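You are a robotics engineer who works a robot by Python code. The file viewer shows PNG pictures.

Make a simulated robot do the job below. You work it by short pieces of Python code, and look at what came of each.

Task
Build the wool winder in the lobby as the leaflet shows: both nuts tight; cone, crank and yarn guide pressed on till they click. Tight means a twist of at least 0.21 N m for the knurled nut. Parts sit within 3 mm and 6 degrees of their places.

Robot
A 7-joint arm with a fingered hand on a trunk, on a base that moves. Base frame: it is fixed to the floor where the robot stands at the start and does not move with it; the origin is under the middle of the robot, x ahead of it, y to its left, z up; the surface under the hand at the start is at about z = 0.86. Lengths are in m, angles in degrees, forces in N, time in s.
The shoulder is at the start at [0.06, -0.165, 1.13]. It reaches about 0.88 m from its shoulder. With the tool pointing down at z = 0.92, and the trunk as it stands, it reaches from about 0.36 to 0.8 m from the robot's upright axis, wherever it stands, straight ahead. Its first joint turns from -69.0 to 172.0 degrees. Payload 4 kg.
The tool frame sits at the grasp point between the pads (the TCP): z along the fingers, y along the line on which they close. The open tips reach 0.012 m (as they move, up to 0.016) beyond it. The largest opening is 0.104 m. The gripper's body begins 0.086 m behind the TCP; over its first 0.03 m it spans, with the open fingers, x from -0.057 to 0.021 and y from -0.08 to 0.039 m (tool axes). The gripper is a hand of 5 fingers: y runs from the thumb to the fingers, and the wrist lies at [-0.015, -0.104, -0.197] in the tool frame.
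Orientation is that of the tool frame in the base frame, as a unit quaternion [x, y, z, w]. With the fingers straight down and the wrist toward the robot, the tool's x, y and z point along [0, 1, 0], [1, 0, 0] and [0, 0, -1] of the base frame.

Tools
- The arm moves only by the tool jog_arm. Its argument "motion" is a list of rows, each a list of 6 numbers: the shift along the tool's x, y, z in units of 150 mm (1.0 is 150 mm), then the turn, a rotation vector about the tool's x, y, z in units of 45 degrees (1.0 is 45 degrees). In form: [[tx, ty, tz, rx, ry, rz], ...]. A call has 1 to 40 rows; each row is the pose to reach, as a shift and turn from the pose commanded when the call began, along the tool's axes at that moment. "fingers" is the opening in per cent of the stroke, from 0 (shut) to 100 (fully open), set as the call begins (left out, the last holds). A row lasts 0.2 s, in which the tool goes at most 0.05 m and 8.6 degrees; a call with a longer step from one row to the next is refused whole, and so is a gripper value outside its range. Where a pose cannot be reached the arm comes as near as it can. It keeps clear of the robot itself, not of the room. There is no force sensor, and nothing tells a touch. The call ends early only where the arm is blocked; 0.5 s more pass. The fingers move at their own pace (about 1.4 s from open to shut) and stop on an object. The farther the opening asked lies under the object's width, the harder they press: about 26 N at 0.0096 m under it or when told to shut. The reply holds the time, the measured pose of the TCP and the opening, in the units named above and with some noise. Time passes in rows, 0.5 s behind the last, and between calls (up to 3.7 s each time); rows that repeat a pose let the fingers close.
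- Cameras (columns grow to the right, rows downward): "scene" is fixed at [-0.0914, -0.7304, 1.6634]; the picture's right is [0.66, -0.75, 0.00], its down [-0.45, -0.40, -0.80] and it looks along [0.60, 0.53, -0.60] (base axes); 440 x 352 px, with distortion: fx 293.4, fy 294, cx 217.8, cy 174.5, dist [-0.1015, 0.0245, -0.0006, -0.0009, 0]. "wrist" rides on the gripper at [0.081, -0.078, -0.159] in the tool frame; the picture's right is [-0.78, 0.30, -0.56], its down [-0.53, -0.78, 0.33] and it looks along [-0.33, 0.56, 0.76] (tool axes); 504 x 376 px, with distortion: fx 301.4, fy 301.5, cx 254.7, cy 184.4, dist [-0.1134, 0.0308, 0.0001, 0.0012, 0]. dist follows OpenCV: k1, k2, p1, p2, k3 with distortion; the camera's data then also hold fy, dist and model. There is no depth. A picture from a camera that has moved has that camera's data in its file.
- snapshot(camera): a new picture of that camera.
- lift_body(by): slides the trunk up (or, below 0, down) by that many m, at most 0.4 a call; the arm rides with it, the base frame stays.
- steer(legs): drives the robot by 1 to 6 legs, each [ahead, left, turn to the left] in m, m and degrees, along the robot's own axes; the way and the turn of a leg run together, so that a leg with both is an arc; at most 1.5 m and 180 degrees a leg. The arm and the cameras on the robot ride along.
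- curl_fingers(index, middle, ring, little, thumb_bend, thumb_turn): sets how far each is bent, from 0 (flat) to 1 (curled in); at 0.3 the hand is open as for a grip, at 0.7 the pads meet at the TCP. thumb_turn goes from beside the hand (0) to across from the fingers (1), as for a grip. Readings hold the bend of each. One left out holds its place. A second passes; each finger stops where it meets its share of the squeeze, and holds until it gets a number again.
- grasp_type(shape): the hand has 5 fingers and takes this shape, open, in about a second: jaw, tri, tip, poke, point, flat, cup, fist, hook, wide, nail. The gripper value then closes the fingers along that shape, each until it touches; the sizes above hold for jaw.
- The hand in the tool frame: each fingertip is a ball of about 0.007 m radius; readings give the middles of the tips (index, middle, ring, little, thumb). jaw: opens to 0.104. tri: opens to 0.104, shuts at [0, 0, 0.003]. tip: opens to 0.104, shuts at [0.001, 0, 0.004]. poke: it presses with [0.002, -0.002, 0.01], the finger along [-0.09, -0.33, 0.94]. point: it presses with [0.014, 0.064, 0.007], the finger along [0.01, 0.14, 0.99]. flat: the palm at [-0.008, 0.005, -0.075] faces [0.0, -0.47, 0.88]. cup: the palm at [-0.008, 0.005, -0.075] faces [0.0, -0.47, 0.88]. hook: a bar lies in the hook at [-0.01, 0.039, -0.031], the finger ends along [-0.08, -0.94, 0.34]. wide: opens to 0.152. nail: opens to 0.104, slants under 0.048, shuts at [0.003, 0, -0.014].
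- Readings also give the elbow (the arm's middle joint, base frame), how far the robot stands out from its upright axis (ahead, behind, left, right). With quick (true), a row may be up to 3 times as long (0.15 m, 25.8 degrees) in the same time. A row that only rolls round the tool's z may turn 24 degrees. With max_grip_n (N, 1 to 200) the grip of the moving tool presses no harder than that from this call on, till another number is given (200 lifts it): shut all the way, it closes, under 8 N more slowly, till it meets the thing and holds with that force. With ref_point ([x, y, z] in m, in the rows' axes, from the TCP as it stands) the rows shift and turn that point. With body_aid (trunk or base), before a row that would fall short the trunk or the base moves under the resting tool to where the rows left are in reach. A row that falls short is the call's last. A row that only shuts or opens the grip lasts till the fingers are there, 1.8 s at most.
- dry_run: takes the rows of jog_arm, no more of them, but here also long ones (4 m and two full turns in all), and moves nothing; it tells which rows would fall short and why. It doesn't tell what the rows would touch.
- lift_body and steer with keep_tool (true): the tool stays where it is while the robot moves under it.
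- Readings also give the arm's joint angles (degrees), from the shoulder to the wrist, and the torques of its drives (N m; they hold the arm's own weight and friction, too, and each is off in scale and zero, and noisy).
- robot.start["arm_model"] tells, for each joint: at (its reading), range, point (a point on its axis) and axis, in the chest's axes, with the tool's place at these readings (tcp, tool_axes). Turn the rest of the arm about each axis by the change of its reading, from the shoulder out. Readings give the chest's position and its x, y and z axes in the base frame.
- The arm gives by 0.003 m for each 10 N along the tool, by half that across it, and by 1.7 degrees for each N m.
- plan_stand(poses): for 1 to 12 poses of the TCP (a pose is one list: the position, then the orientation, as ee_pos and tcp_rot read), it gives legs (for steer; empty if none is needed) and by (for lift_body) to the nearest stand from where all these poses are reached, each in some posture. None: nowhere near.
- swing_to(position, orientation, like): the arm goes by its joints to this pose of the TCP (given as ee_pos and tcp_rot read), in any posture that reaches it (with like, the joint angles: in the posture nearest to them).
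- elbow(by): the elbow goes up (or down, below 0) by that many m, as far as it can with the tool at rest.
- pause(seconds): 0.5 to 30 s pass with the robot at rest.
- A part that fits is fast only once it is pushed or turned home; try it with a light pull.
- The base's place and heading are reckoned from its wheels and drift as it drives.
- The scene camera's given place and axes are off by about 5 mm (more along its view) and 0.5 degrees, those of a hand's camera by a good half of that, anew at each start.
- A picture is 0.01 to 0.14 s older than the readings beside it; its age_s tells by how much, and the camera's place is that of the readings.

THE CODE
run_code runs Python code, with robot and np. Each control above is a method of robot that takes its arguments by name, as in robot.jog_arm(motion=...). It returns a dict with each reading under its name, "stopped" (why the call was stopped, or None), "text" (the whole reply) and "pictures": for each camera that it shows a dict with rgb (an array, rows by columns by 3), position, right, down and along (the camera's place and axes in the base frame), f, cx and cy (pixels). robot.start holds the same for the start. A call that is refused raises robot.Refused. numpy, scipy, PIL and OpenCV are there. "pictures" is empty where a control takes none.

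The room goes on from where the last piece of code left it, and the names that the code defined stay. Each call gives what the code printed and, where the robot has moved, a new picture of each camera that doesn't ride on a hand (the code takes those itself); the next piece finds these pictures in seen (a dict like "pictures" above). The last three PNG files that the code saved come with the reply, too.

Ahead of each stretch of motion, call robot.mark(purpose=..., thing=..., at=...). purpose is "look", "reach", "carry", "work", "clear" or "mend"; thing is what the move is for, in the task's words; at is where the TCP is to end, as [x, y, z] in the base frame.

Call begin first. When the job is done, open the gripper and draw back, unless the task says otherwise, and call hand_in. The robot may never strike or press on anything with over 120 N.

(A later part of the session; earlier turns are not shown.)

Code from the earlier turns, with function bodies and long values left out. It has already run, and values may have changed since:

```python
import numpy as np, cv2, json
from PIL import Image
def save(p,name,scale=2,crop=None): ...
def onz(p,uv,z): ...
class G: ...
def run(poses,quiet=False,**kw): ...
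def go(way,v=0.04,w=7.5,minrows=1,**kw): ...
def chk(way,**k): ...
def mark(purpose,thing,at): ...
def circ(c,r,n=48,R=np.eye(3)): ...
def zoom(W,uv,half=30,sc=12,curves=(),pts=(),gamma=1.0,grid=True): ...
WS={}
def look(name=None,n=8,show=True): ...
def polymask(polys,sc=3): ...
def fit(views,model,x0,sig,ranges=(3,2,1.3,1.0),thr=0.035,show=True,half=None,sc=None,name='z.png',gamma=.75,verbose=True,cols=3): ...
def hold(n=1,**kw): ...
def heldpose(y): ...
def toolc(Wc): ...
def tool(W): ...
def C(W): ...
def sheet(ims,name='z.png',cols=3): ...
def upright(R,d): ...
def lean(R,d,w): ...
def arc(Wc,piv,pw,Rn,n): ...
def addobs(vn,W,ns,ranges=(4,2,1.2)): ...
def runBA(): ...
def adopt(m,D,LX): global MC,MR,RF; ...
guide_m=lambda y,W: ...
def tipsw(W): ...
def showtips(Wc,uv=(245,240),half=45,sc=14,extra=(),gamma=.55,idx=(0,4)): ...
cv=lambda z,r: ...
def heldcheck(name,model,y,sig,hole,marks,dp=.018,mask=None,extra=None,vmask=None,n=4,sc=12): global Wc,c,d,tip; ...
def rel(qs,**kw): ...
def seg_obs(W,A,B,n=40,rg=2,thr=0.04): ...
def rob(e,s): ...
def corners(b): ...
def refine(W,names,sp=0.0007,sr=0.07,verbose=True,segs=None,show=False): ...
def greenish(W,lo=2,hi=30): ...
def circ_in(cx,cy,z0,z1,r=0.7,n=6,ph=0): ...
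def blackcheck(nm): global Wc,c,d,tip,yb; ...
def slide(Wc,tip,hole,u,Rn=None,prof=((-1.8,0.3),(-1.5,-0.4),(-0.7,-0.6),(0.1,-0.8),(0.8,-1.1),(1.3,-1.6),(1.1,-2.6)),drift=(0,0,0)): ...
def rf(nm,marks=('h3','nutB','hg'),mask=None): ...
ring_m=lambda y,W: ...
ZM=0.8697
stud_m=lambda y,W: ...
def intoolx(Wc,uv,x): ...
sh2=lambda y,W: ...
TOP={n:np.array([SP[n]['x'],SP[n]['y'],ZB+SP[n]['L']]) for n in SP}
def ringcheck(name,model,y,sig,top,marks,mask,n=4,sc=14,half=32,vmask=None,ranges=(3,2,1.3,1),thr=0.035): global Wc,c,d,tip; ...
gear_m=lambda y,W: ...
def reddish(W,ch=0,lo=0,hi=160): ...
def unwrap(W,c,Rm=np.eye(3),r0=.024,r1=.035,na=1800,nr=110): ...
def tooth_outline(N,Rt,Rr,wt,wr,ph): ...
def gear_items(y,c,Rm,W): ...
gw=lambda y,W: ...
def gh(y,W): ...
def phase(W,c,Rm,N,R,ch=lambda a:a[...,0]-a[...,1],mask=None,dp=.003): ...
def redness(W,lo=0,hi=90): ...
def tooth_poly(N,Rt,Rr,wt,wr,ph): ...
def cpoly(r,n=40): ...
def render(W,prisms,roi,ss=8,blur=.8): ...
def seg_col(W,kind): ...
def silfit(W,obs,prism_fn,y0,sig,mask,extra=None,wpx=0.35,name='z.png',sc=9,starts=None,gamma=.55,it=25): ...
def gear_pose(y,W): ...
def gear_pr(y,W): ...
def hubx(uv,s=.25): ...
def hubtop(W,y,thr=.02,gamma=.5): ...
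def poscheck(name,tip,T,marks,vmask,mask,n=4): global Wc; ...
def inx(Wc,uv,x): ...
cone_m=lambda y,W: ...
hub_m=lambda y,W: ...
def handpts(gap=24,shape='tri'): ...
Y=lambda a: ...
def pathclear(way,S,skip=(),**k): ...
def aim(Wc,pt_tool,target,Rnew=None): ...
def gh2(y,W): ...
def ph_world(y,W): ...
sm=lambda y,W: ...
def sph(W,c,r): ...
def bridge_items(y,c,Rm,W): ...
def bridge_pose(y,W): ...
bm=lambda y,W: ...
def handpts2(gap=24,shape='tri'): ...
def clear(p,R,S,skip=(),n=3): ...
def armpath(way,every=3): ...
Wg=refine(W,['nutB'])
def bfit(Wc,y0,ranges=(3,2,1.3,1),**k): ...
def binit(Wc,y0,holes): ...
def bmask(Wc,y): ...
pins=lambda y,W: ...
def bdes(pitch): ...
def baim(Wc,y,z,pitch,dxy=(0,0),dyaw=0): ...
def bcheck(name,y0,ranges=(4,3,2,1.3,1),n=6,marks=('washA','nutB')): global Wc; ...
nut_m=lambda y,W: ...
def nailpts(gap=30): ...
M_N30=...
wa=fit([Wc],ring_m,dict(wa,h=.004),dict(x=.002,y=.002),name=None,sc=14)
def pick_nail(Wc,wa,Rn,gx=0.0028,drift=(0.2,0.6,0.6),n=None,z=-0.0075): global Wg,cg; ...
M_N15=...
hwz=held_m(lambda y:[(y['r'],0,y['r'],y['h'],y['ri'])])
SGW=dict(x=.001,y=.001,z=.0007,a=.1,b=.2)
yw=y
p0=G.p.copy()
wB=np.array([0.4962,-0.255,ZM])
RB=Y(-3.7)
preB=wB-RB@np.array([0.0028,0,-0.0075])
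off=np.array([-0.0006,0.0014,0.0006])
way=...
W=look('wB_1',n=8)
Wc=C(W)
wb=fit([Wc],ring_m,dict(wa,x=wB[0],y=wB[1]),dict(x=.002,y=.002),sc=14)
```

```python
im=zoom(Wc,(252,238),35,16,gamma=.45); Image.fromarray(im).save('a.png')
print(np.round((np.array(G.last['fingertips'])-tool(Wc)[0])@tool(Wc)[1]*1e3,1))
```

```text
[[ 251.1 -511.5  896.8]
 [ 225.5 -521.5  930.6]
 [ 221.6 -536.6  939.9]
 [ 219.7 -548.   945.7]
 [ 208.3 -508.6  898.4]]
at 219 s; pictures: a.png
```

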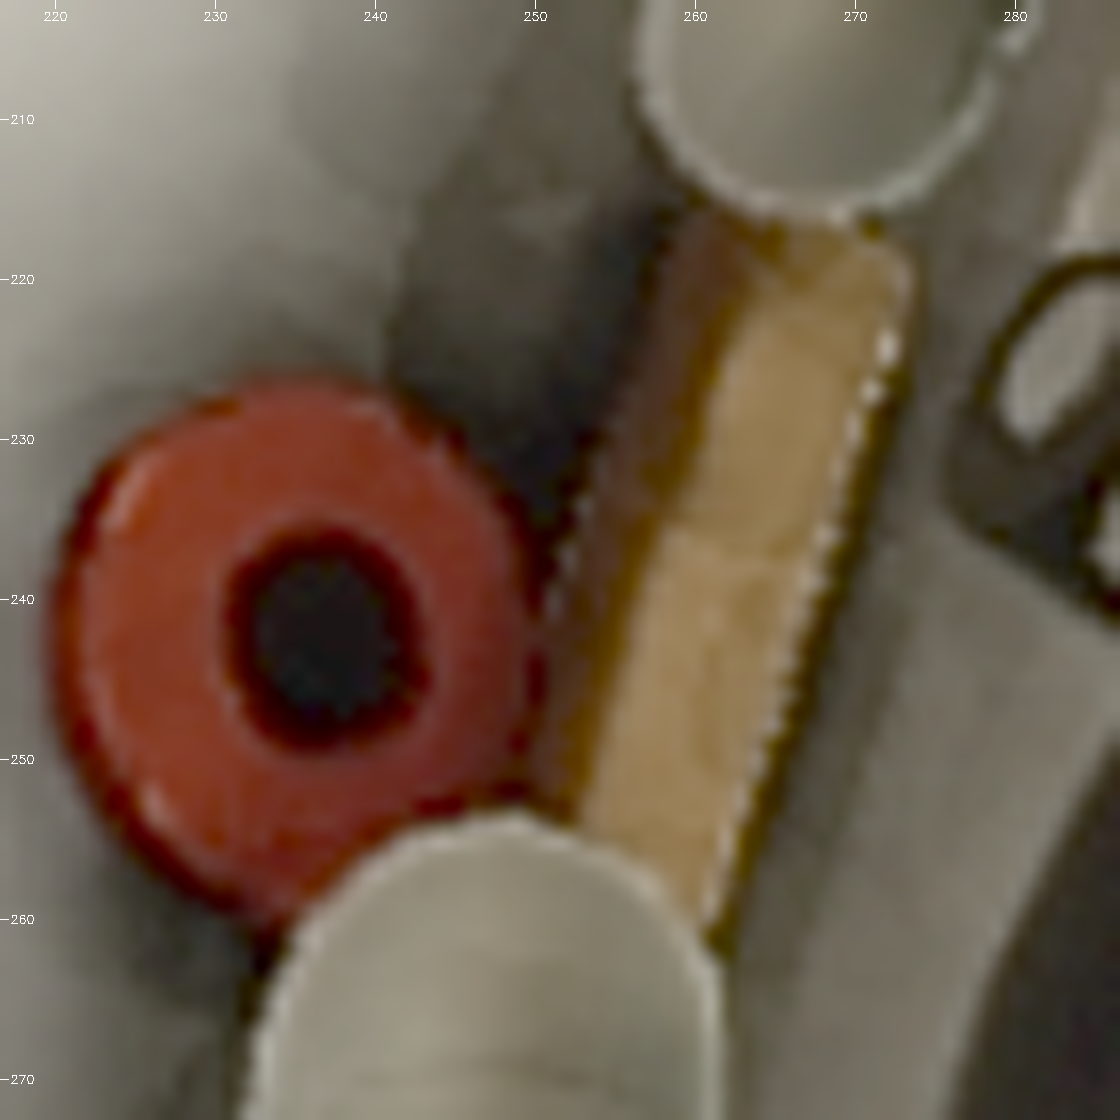

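```python
p,R=tool(Wc)
print(np.array(G.last['fingertips'])*1e3)
for uv,z in (((262.3,220),ZM+.008),((252.3,253),ZM+.008),((257.5,220),ZM),((251.5,238),ZM),((273.5,219),ZM+.008),((262,262),ZM+.008)):
    X=onz(Wc,uv,z); print(X*1e3, (R.T@(X-np.array([wb['x'],wb['y'],z]))*1e3).round(1))
# earlier view with whole stick
for k in ['wA_f1']:
    Wk=C(WS[k]); print(onz(Wk,(17.5,178),ZM+.008), onz(Wk,(23,187),ZM+.008))
print([k for k in WS][-40:])
```

```text
[[  2.   21.6 -13.3]
 [ -9.6  -3.4 -47. ]
 [-24.9  -6.4 -56.3]
 [-36.4  -7.6 -62.1]
 [  2.2 -21.3 -14.8]]
[ 518.6596 -267.8266  877.7   ] [-10.7  23.    0.1]
[ 493.1581 -267.0182  877.7   ] [-11.5  -2.5   0. ]
[ 521.2402 -268.5089  869.7   ] [-11.2  25.7   0.1]
[ 506.2829 -267.75    869.7   ] [-11.4  10.7   0. ]
[ 523.9577 -276.608   877.7   ] [-19.1  28.9   0.1]
[ 490.5146 -275.9902  877.7   ] [-20.6  -4.5   0.1]
[ 0.5225 -0.2684  0.8777] [ 0.5227 -0.2755  0.8777]
['W72', 'W73', 'W74', 'W75', 'W76', 'W77', 'W78', 'W79', 'W80', 'W81', 'W82', 'W83', 'W84', 'W85', 'W86', 'W87', 'W88', 'W89', 'W90', 'W91', 'W92', 'W93', 'W94', 'W95', 'W96', 'W97', 'W98', 'W99', 'W100', 'W101', 'W102', 'W103', 'W104', 'W105', 'wA_h2', 'wA_f1', 'wA_f2', 'wA_f3', 'wA_f4', 'wB_1']
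at 219 s; pictures: none, as the robot has not moved
```

```python
pick_nail(Wc,wb,None,gx=0.0024,drift=(0.2,0.3,0.2),n='wB_2')
Image.fromarray(showtips(Wg,(255,235),45,12,gamma=.45)).save('a.png')
```

```text
t 220.7 stop None pos [ 0.4955 -0.2584  0.8631] err mm [-1.   1.   2.2] rot [-0.2 -0.1  0.1] gap 0.028 q [75.1, 69.3, -105.8, 115.5, 31.0, -50.1, 76.6]
tool [ 0.496  -0.2572  0.8636] off mm [-0.43  2.26  2.76] rot [-0.26 -0.04  0.19]
x=496.48(0.08) y=-254.82(0.07) n [102] rms 0.41
in tool [ 2.3535  0.291  -6.0763] off [-0.4303  2.265   2.7559]
at 221 s; pictures: scene, z.png, a.png
```

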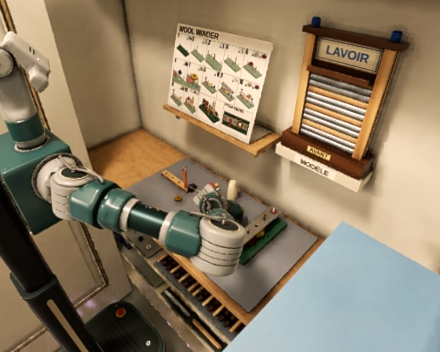

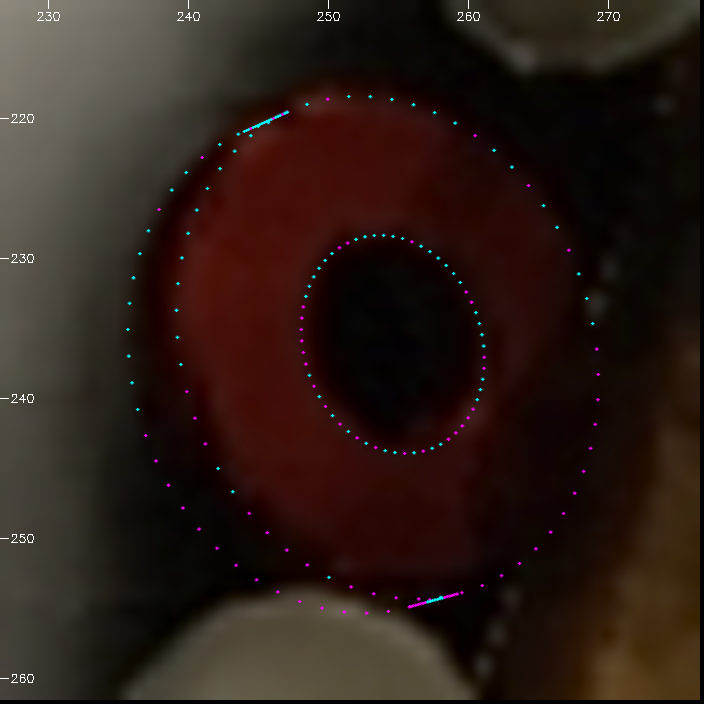

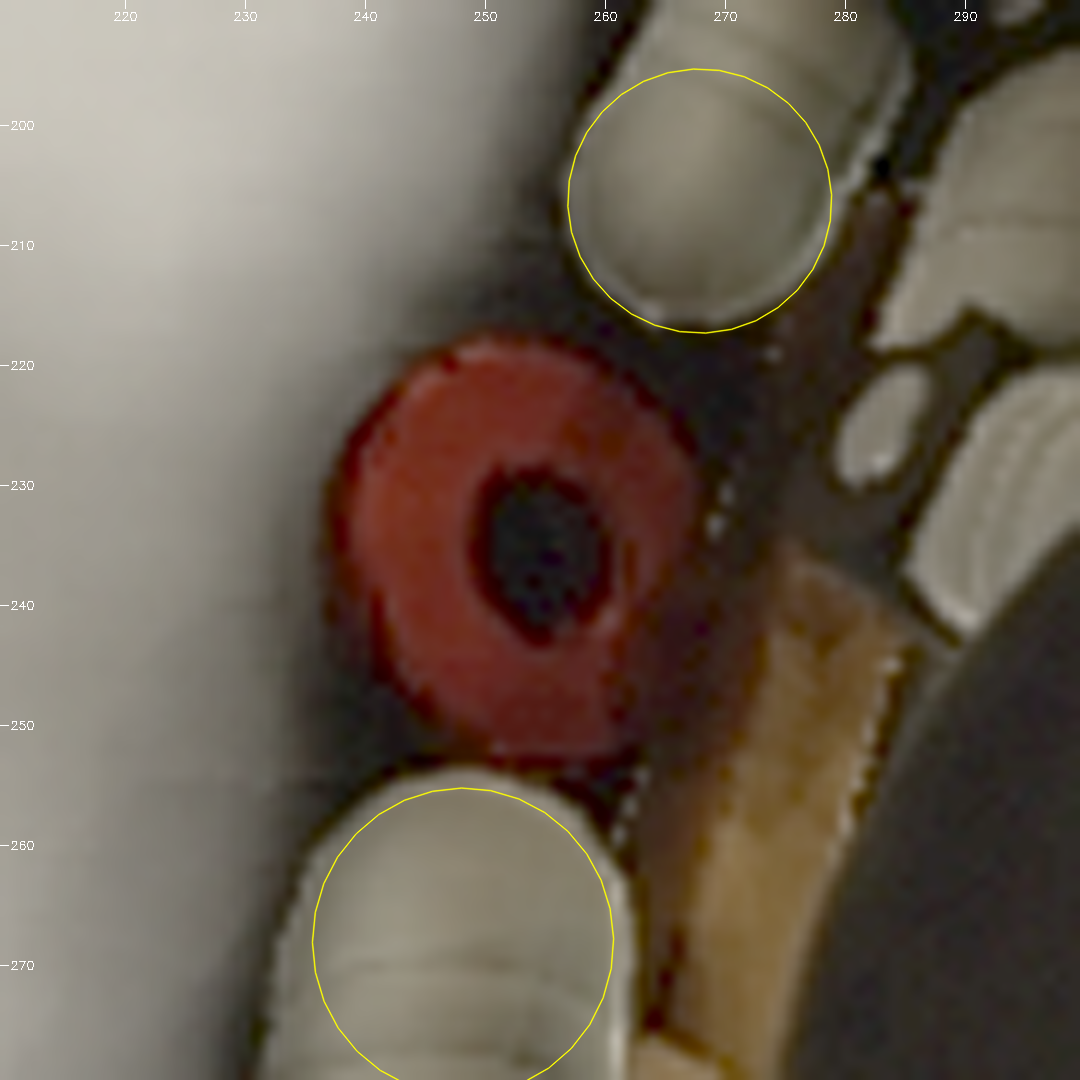

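```python
hold(6,fingers=0,max_grip_n=5)
g=G.last['finger_gap']
if g>0.0185: hold(2); g=G.last['finger_gap']
if 0.012<g<0.0185:
    mark('carry','red washer',(0.409,-0.372,0.923))
    rel([(0,0,4),(0,0,10),(0,0,18),(0,0,24)])
W=look('wB_3',n=6,show=False); Wc=C(W); Wc['mask']=M_N15
y=fit([Wc],hwz,dict(yw,x=.0028,y=0,z=-.0055,a=0,b=0),SGW,sc=14)
save(W,'w.png',3)
```

```text
t 222.4 stop None pos [ 0.4955 -0.258   0.8631] err mm [-1.   1.4  2.2] rot [-0.2 -0.1  0.1] gap 0.0161 q [75.1, 69.3, -105.8, 115.5, 31.0, -50.1, 76.6]
t 223.7 stop None pos [ 0.495  -0.2581  0.886 ] err mm [-1.5  1.3  1.1] rot [-0.2 -0.1  0.1] gap 0.0153 q [77.4, 71.0, -104.5, 117.8, 34.6, -52.2, 73.8]
tool [ 0.4962 -0.2589  0.8857] off mm [-0.28  0.5   0.81] rot [-0.29 -0.05  0.2 ]
x=1.54(0.31) y=-0.20(0.38) z=-5.60(0.61) a=43.99(34.95) b=88.69(24.63) n [63] rms 0.37
at 224 s; pictures: scene, z.png, w.png
```

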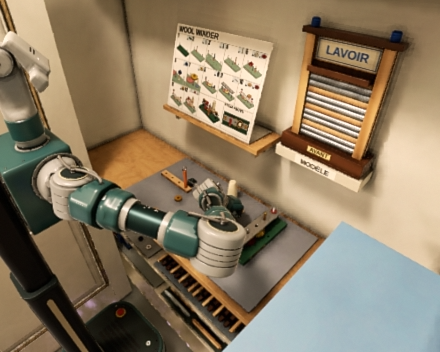

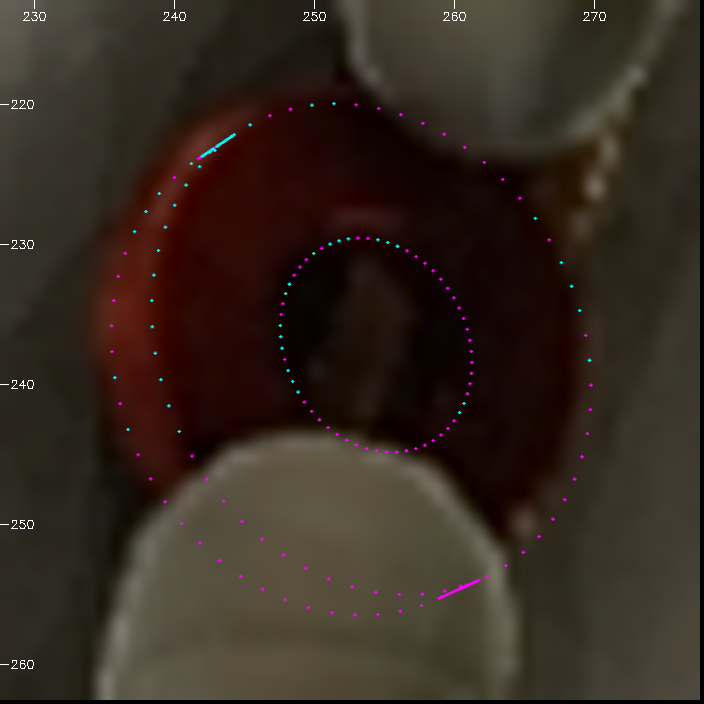

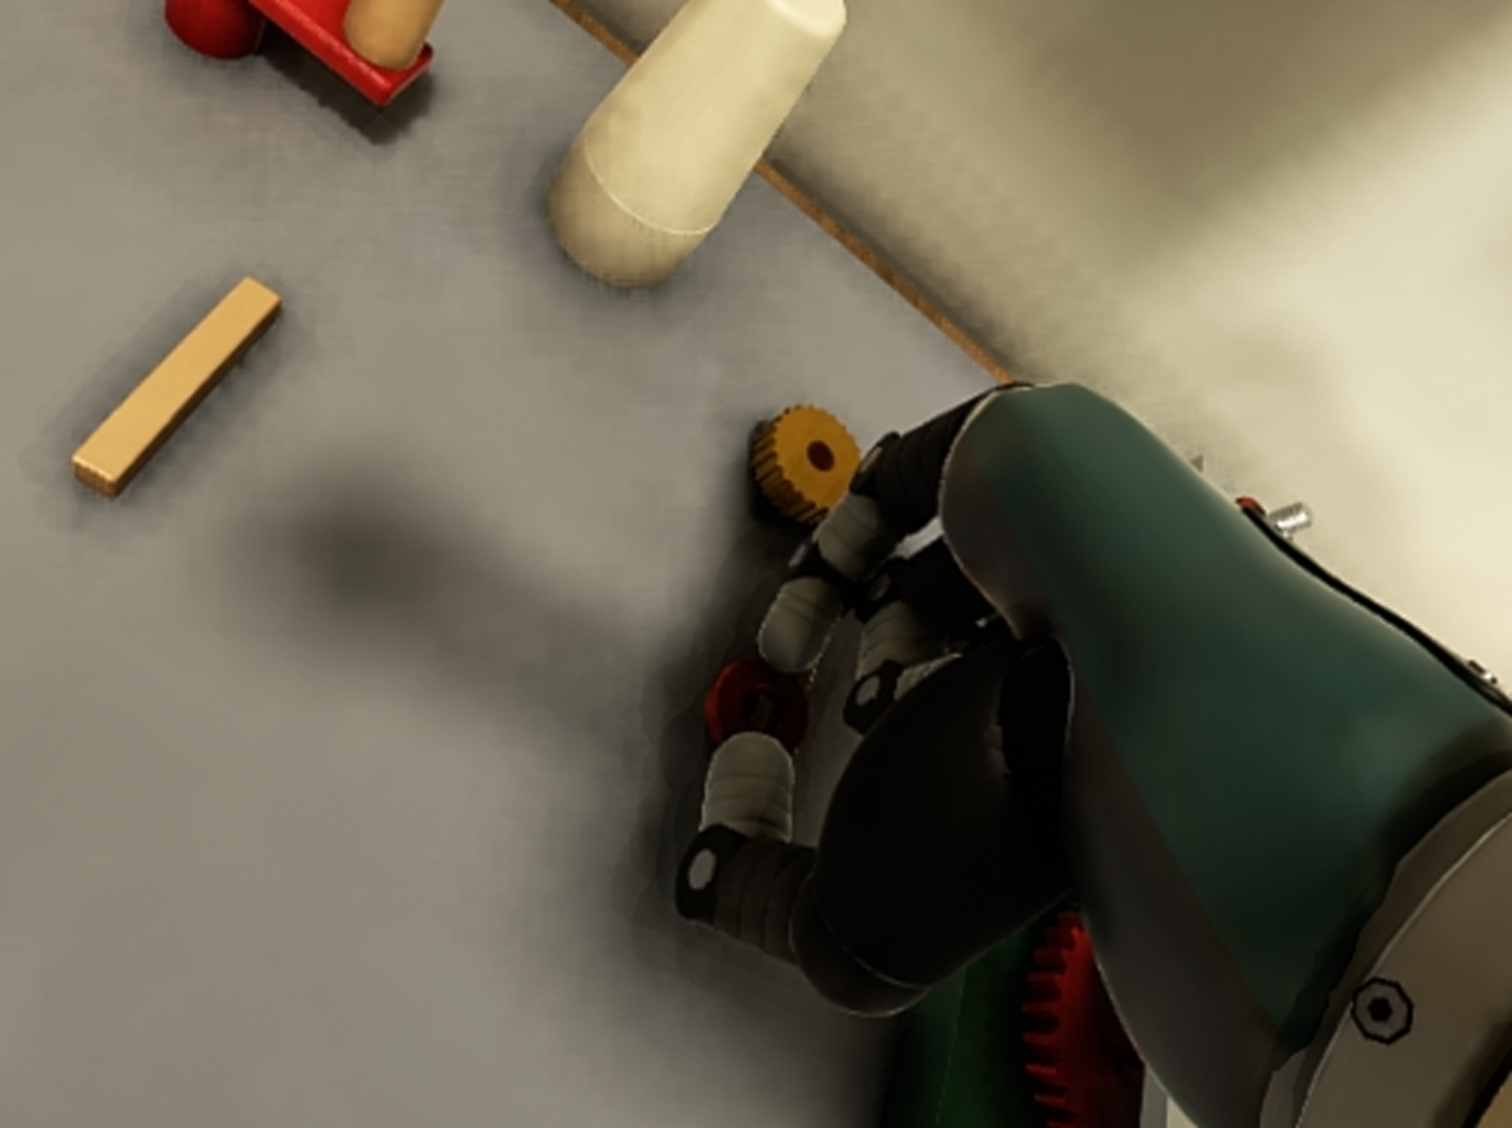

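```python
W=look('wB_3',n=20,show=False); Wc=C(W); Wc['mask']=M_N15
Wg_=dict(Wc); Wg_['rgb']=(255*(Wc['rgb']/255.)**0.5).astype(np.uint8)
ims=[zoom(Wc,(252,237),24,14,gamma=.35)]
for b0 in (-.3,-.1,.1,.3):
    y=fit([Wg_],hwz,dict(yw,x=.002,y=0,z=-.0055,a=0,b=b0),SGW,sc=14,name=None,gamma=.8,half=24); ims+=G.ims
sheet(ims,'a.png',3)
```

```text
tool [ 0.4962 -0.2589  0.8857] off mm [-0.28  0.5   0.81] rot [-0.29 -0.05  0.2 ]
x=1.87(0.32) y=0.61(0.37) z=-5.67(0.60) a=-123.18(27.39) b=-189.66(19.11) n [60] rms 0.47
x=1.64(0.30) y=-0.06(0.35) z=-5.39(0.59) a=9.08(28.72) b=59.45(21.37) n [85] rms 0.44
x=1.60(0.30) y=0.01(0.35) z=-5.28(0.59) a=20.89(29.11) b=61.90(20.34) n [86] rms 0.43
x=1.90(0.30) y=0.03(0.35) z=-5.46(0.59) a=-6.40(27.38) b=29.81(18.84) n [80] rms 0.4
at 224 s; pictures: a.png
```

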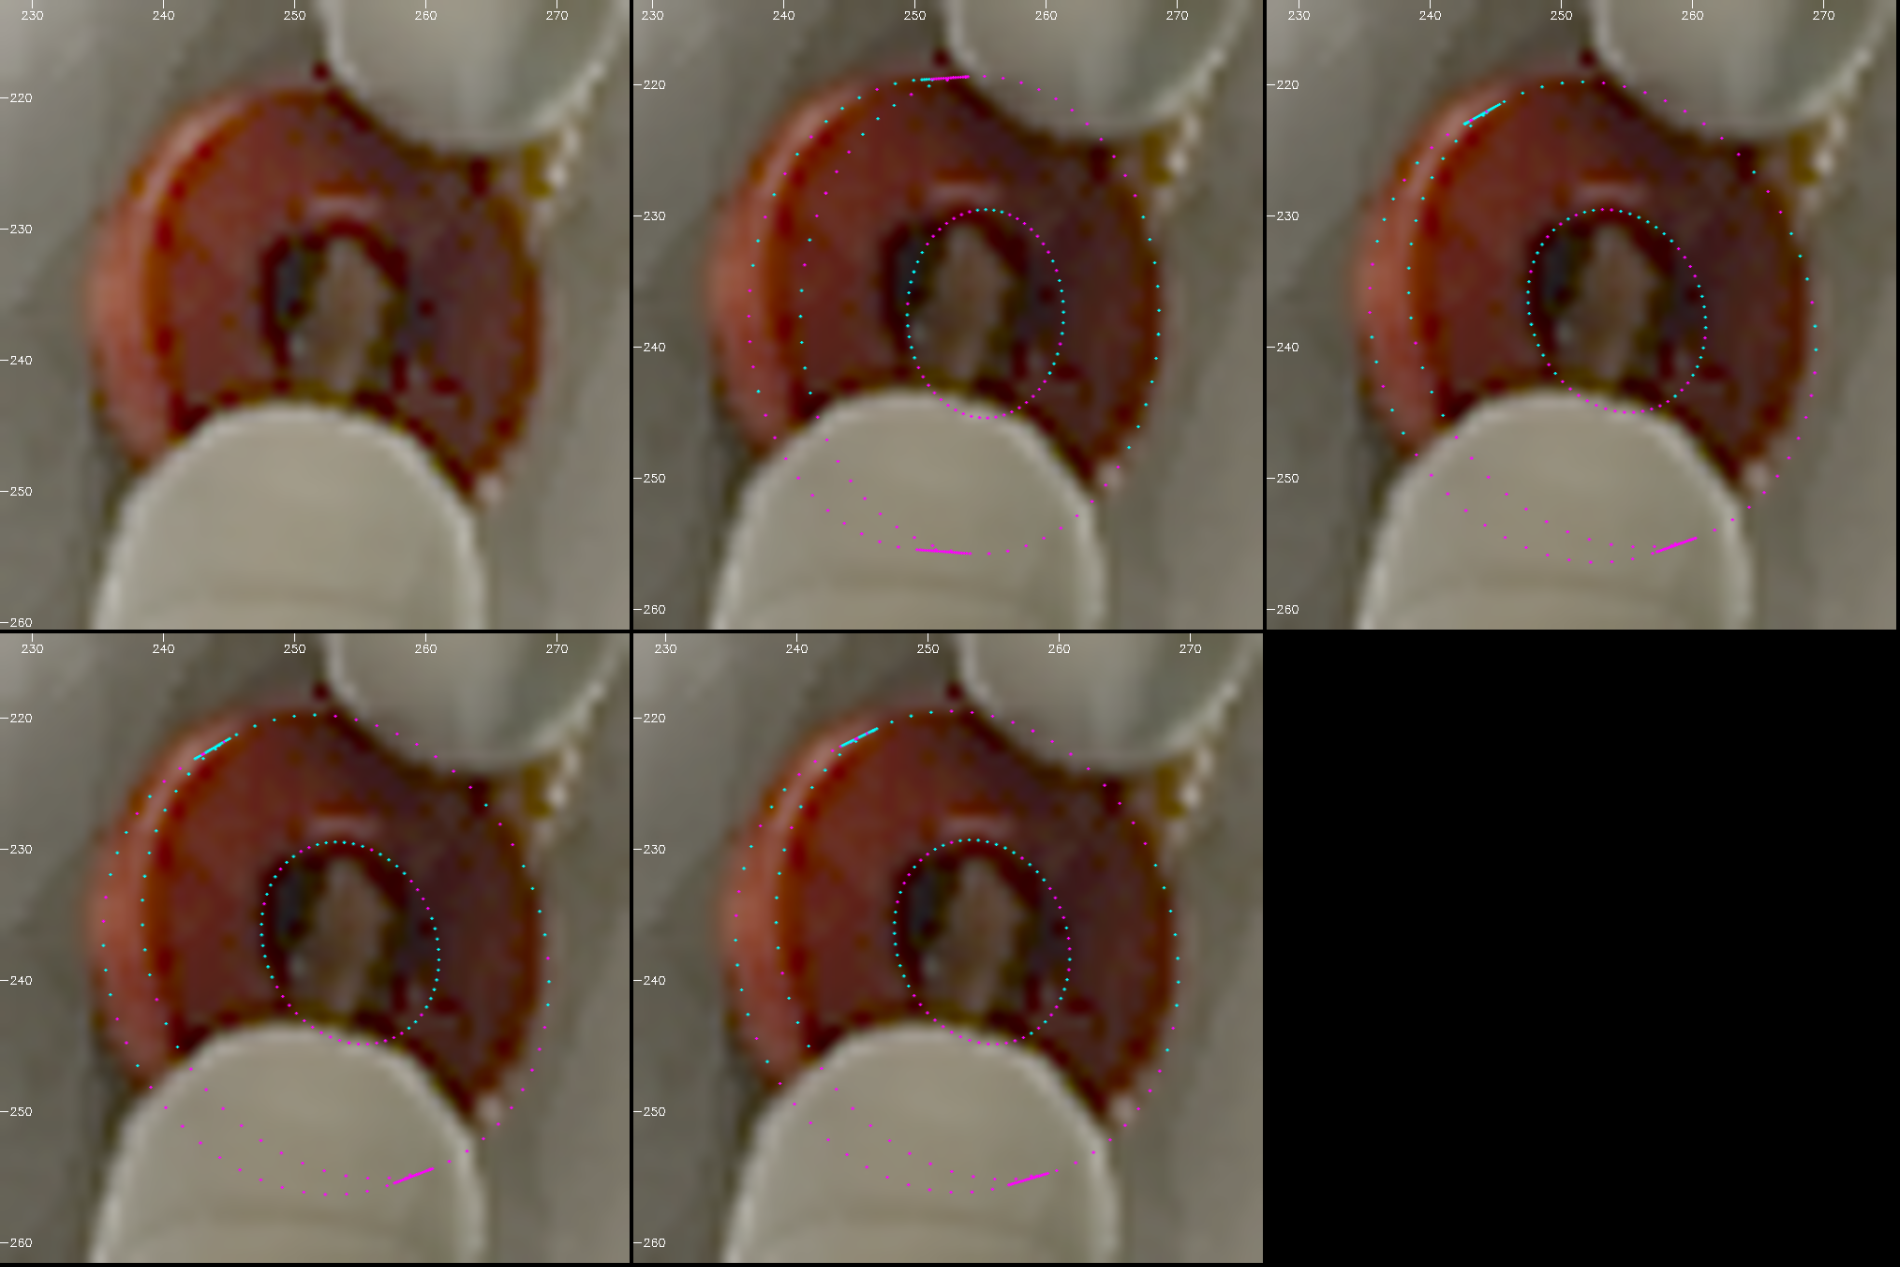

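```python
yw=dict(yw,x=.0019,y=0,z=-.0055,a=0,b=0.03); cw,dw=heldpose(yw); T=np.array(TOP['studN'])
for yaw in (-4,-15,-25,-35):
    R_=Y(yaw); print(yaw, clear(np.r_[T[:2],.9285]-R_@cw,R_,nailpts(28),skip=('br0','br1','br2'),n=4))
RT=Y(-18)
off=np.array([-0.0006,0.0012,0.0008])
pe=T+[0,0,.0045]-RT@cw-off
way=[(np.array([0.482,-0.275,0.915]),G.rfix.T@Y(-6)),(np.array([0.435,-0.325,0.951]),G.rfix.T@Y(-14)),(pe+[0.003,0.012,0.004],G.rfix.T@RT),(pe,G.rfix.T@RT)]
pathclear(way,nailpts(15)); chk(way); armpath(way)
```

```text
-4 [(4.9, 'studN'), (5.6, 'steel'), (50.9, 'br3'), (52.9, 'black')]
-15 [(4.9, 'studN'), (6.9, 'steel'), (51.6, 'br3'), (53.5, 'black')]
-25 [(4.9, 'studN'), (10.8, 'steel'), (53.6, 'br3'), (55.8, 'black')]
-35 [(4.9, 'studN'), (16.2, 'steel'), (57.0, 'br3'), (59.4, 'black')]
[(8.9, 'studN'), (22.8, 'steel'), (23.0, 'br0'), (23.0, 'br1'), (39.2, 'br2'), (43.3, 'br3'), (58.3, 'black')]
6 every row is in reach

[ 73.  73. -97. 119.  37. -54.  71.] 0.0 elbow [ 0.17 -0.49  1.2 ] wrist [ 0.38 -0.27  1.1 ]
[ 65.  89. -84. 129.  42. -58.  70.] 0.0 elbow [ 0.08 -0.51  1.23] wrist [ 0.33 -0.32  1.15]
[ 58.  96. -81. 128.  42. -52.  70.] 0.0 elbow [ 0.05 -0.51  1.25]
at 224 s; pictures: scene
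```

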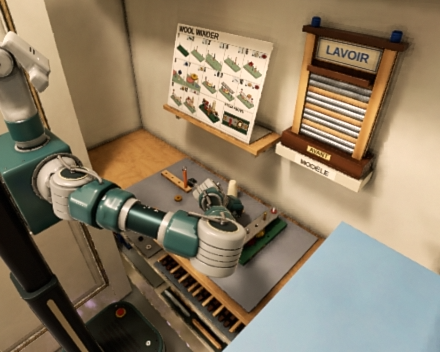

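```python
RT=Y(-22); pe=T+[0,0,.0045]-RT@cw-off
way=[(np.array([0.482,-0.275,0.915]),G.rfix.T@Y(-6)),(np.array([0.435,-0.325,0.951]),G.rfix.T@Y(-16)),(pe+[0.003,0.012,0.004],G.rfix.T@RT),(pe,G.rfix.T@RT)]
go(way,v=0.036)
```

```text
t 225.2 stop None pos [ 0.4081 -0.3719  0.9454] err mm [-1.3  1.   1.2] rot [-0.   0.   0.1] gap 0.0153 q [79.4, 95.9, -99.9, 129.7, 40.3, -57.7, 73.2]
at 225 s; pictures: scene
```

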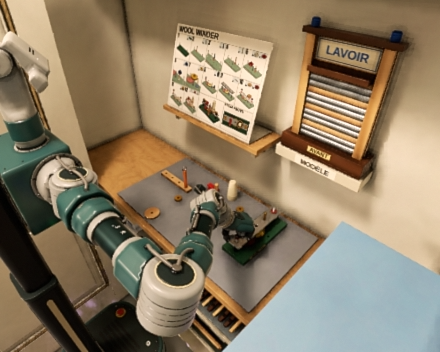

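```python
W=look('wB_n1',n=10)
```

```text
tool [ 0.4077 -0.3703  0.9443] off mm [-1.66  2.58  0.08] rot [-0.08  0.06  0.12]
at 225 s; pictures: w.png
```

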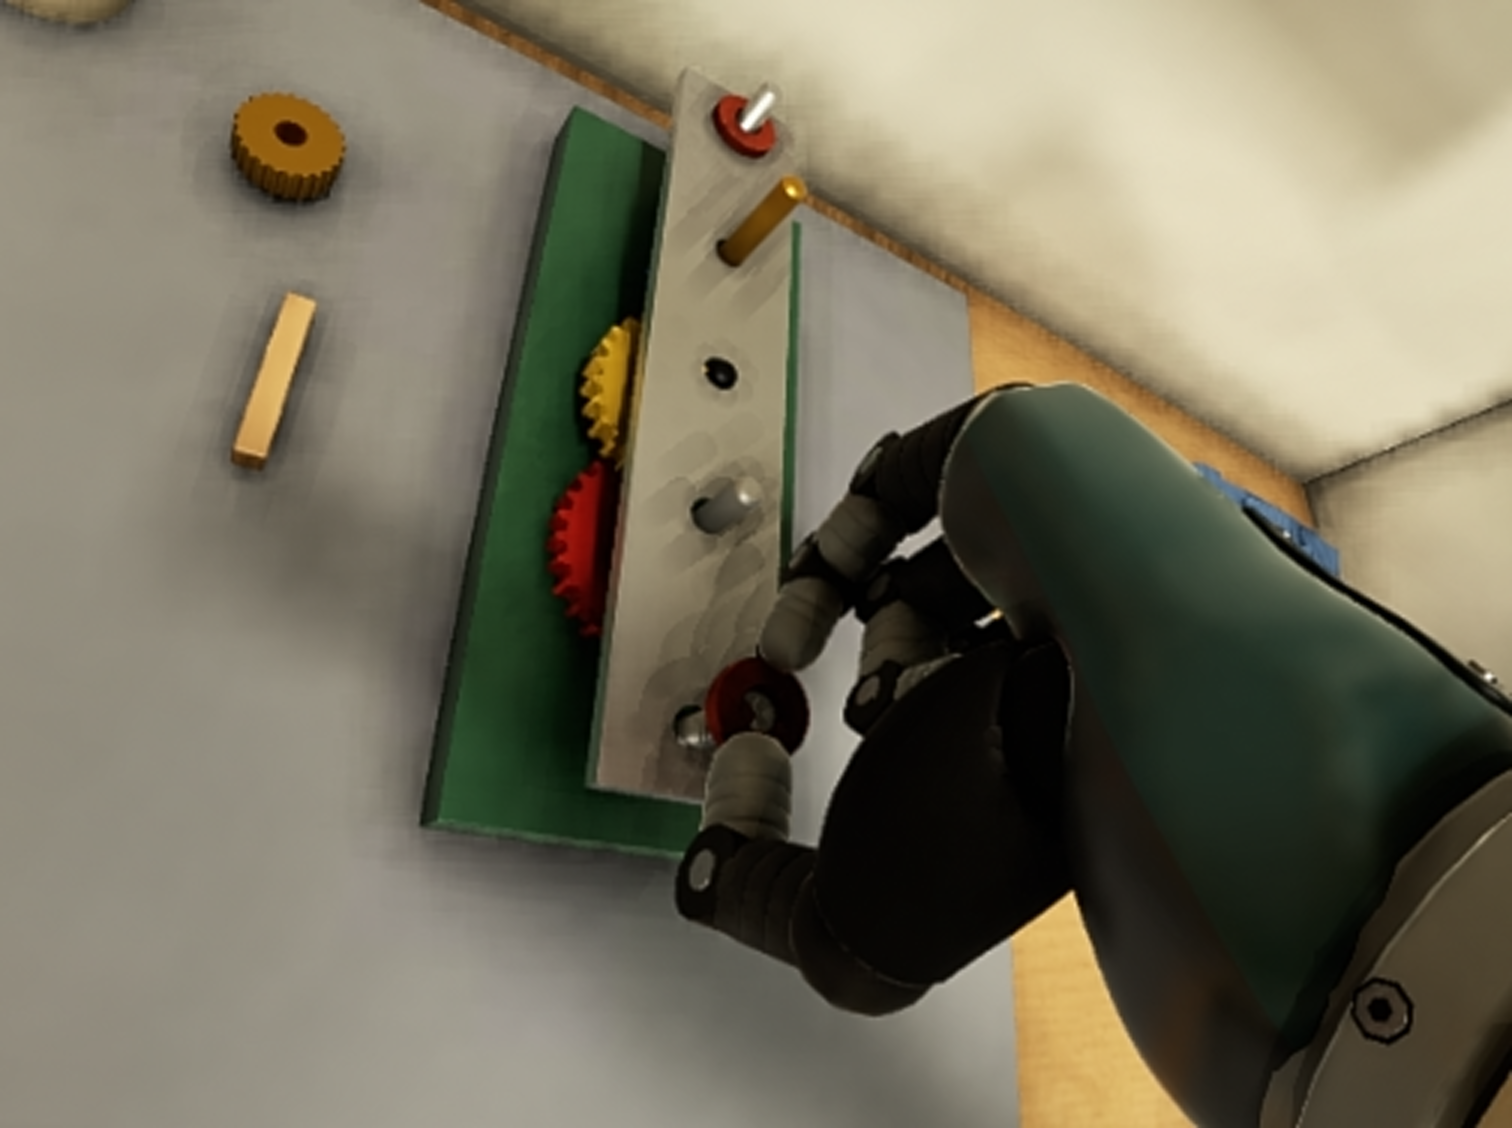

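```python
handpoly=[[(690,660),(760,640),(780,560),(880,430),(1000,380),(1090,380),(1512,680),(1512,1128),(1170,1128),(1070,900),(900,1020),(680,920),(690,760)]]
vm=polymask(handpoly+[[(680,60),(810,120),(800,800),(580,795)]])
W['mask']=vm; Wc=refine(W,['nutB']); Wc['mask']=M_N15
def gam(Wc,g=.5):
    q=dict(Wc); q['rgb']=(255*(Wc['rgb']/255.)**g).astype(np.uint8); return q
y=fit([gam(Wc)],hwz,yw,SGW,sc=14,gamma=.9)
p,R=tool(Wc); cw,dw=heldpose(y); print('tip-T',(p+R@cw-T)*1e3,(p-G.p)*1e3)
im=zoom(Wc,(240,205),60,10,[circ(TOP['steel'],.003),circ(TOP['studN'],.004),circ([*TOP['studN'][:2],.927],.004),circ([*TOP['steel'][:2],.927],.004)],gamma=.6)
Image.fromarray(im).save('a.png')
```

```text
refine d [-0.33 -1.3   0.53 -0.06 -0.01 -0.02] sd [0.24 0.28 0.3 ] {'nutB': [0.1, 0.0]} [(32, -0.1), (13, -0.06), (24, -0.08)]
x=2.28(0.30) y=0.23(0.36) z=-5.48(0.59) a=-22.13(24.67) b=-7.28(16.49) n [94] rms 0.45
tip-T [-1.0229  0.1632  4.4092] [-1.9894  1.0908  0.7297]
at 225 s; pictures: z.png, a.png
```

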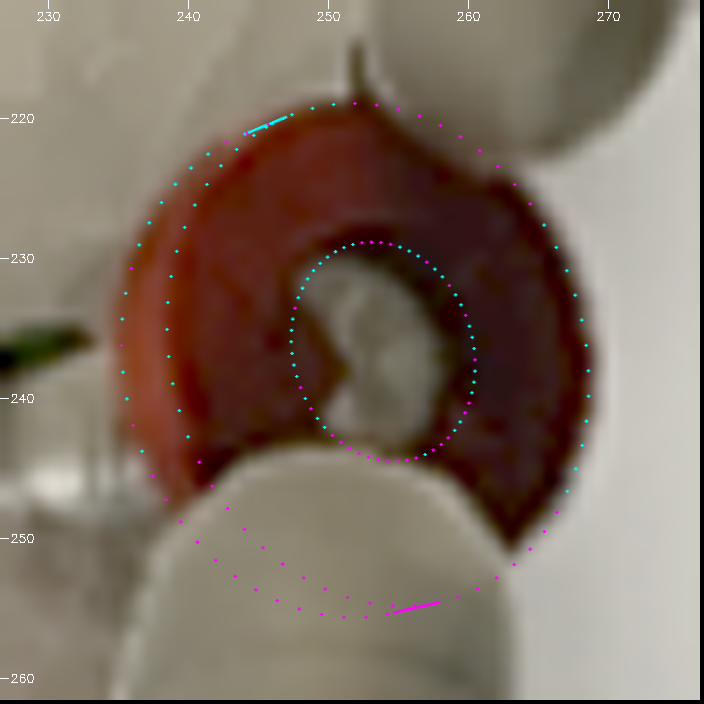

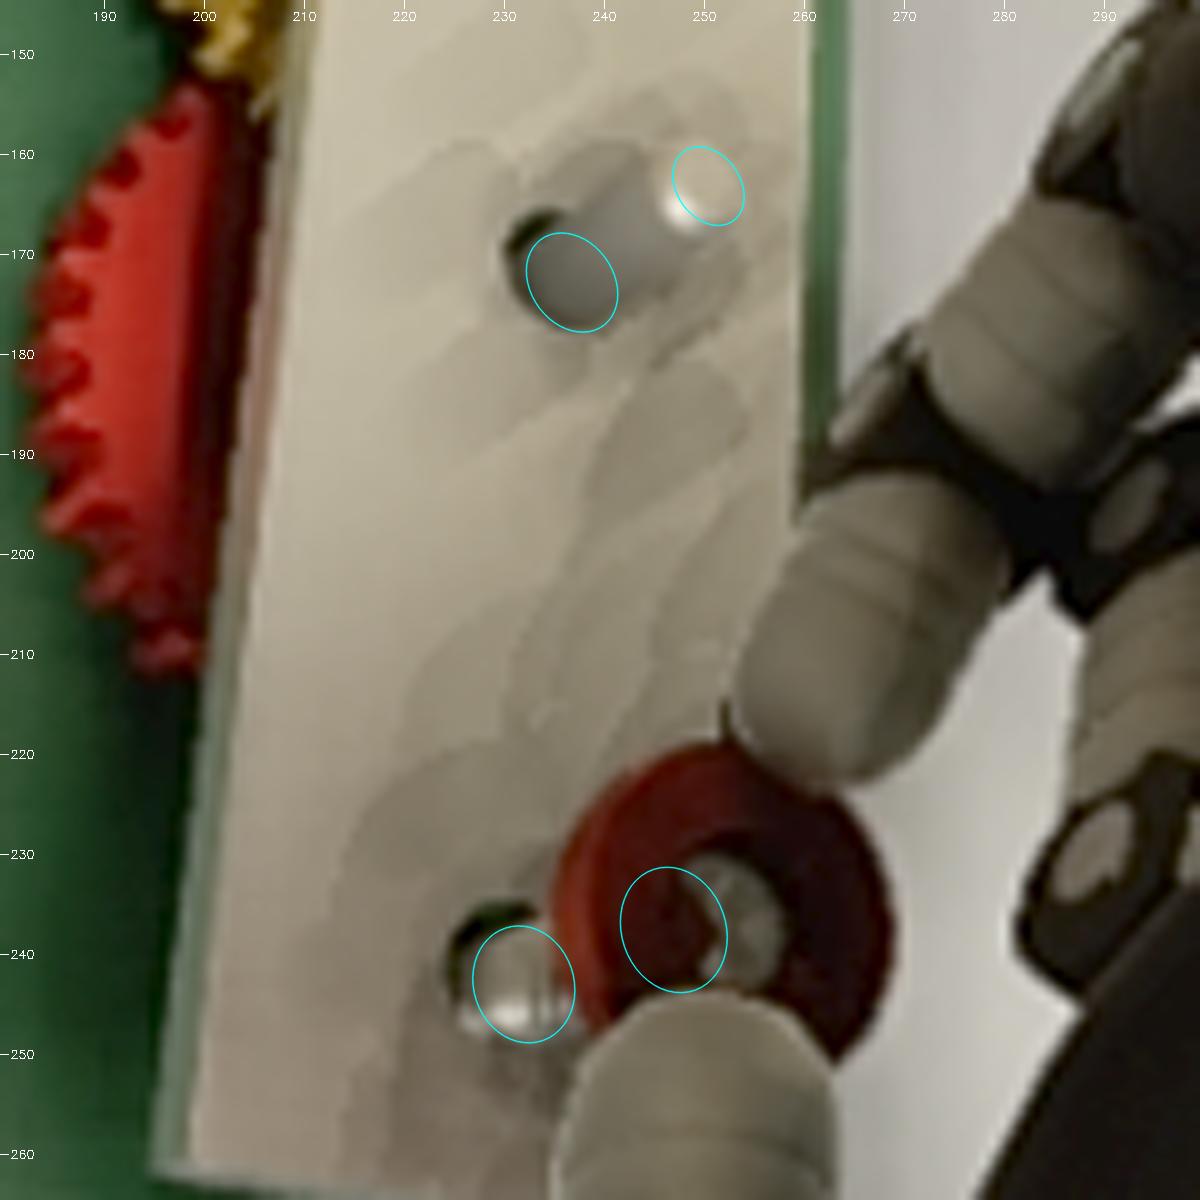

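```python
yw=y; T=np.array(TOP['studN'])+[0,0.0003,0]
ws=[aim(Wc,cw,T+np.array([0,0,z])*1e-3) for z in (2.2,0.6,-1.2,-3.0)]
run(ws)
Wc=poscheck('wB_n2',cw,T,['nutB'],vm,M_N15,n=6)
y=fit([gam(Wc)],hwz,yw,SGW,sc=14,gamma=.9,name=None)
im=zoom(Wc,(245,240),30,16,[circ(TOP['studN'],.004)],gamma=.5)
sheet([im]+G.ims,'a.png')
```

```text
t 226.4 stop None pos [ 0.4085 -0.373   0.9378] err mm [-1.9 -0.3  1. ] rot [-0.1  0.1  0.1] gap 0.0153 q [78.6, 95.2, -100.6, 129.0, 39.0, -57.0, 74.3]
tool [ 0.409  -0.3713  0.9383] off mm [-1.39  1.47  1.47] rot [-0.13  0.09  0.1 ]
refine d [-0.1  -0.17 -0.36  0.    0.02  0.  ] sd [0.23 0.28 0.29] {'nutB': [0.1, -0.0]} [(34, -0.06), (12, 0.01), (20, -0.02)]
p [ 408.86 -371.42  937.88] off [-1.55  1.31  1.09] tip-T [ 0.45  0.22 -2.64]
x=1.69(0.29) y=-0.03(0.35) z=-5.55(0.58) a=-64.55(34.05) b=148.74(22.57) n [87] rms 0.4
at 226 s; pictures: scene, a.png
```

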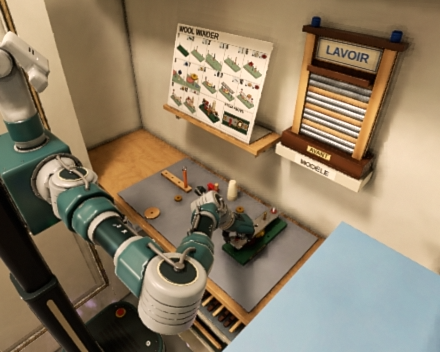

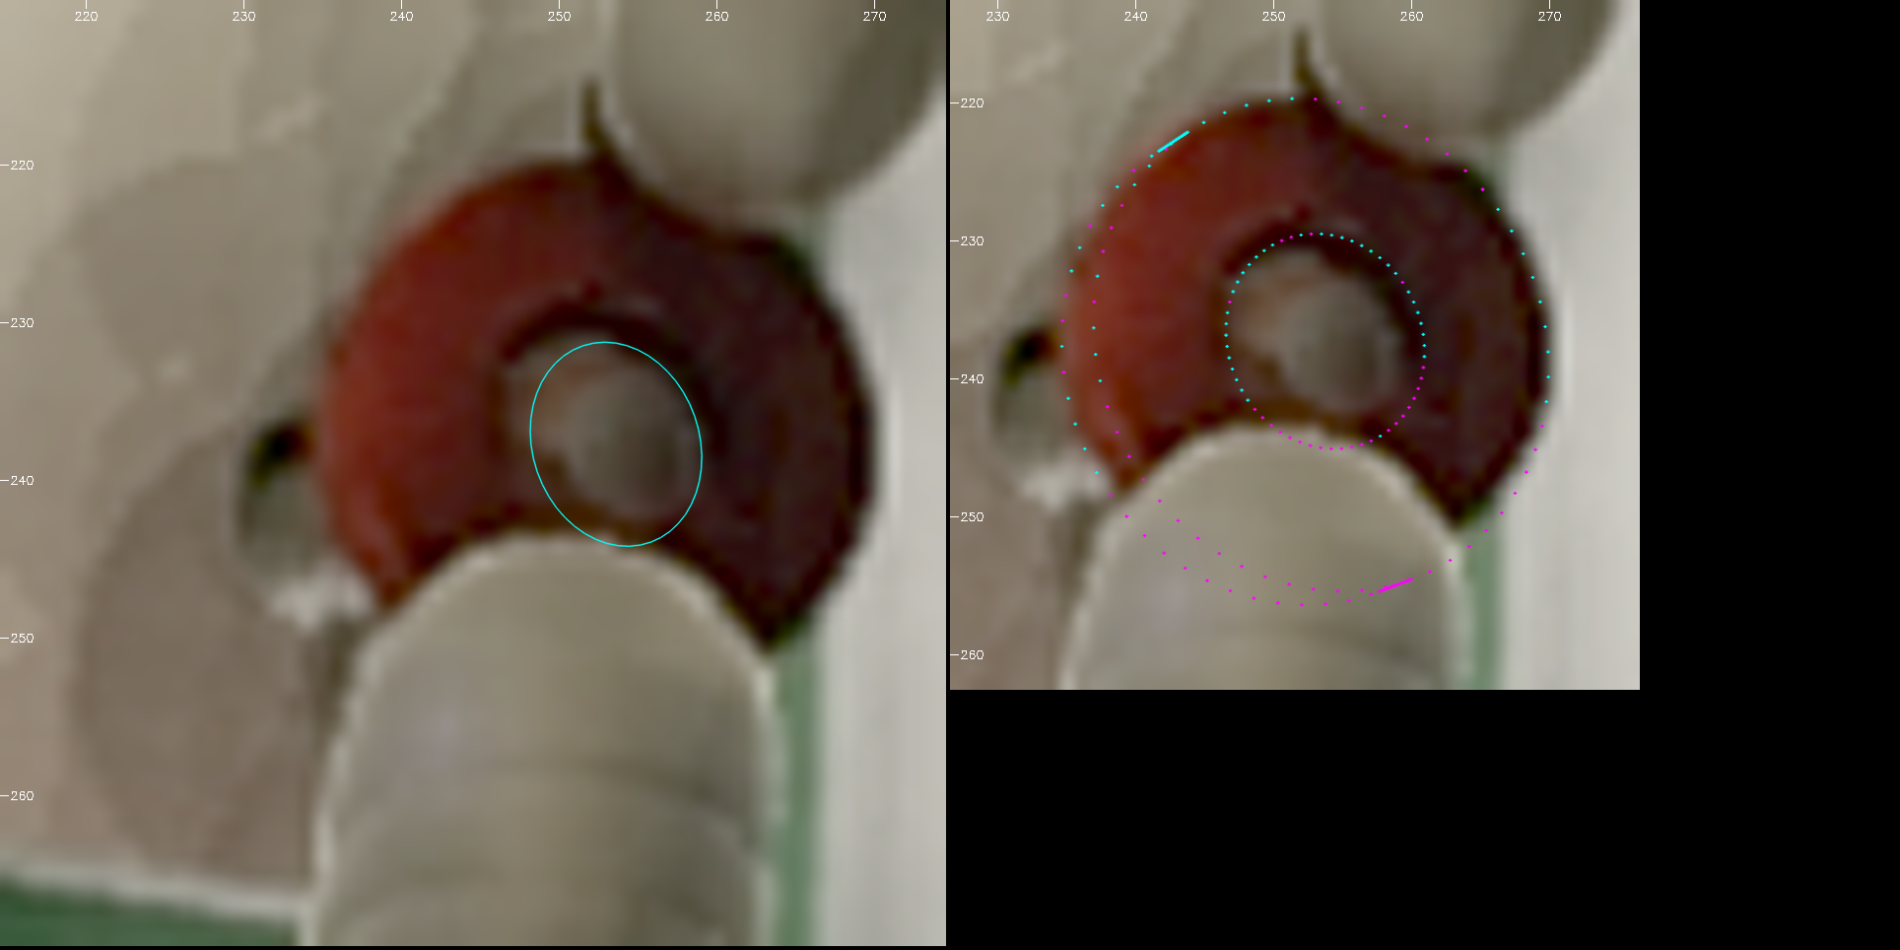

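```python
p,R=tool(Wc); b=G.p.copy(); dx=-0.0007*R[:,0]; dx[2]=0
zb=(p+R@cw)[2]; dz=0.9290-zb; print(dz)
run([(b+dx+[0,0,-0.0008],G.R)]+[(b+dx+[0,0,dz*k],G.R) for k in (.25,.5,.8,1)])
W=look('wB_n3',n=4,show=False); Wc=C(W); Wc['mask']=M_N15
im=zoom(Wc,(245,240),45,12,[circ(TOP['studN'],.004)],gamma=.55)
Image.fromarray(im).save('a.png')
```

```text
-0.01435951157832116
t 227.7 stop None pos [ 0.4082 -0.3736  0.9248] err mm [-2.  -0.2  2.4] rot [-0.2  0.   0.1] gap 0.0151 q [77.3, 94.2, -101.8, 128.1, 36.5, -55.6, 76.4]
tool [ 0.409  -0.3715  0.9248] off mm [-1.14  1.87  2.37] rot [-0.22  0.13  0.1 ]
at 228 s; pictures: scene, a.png
```

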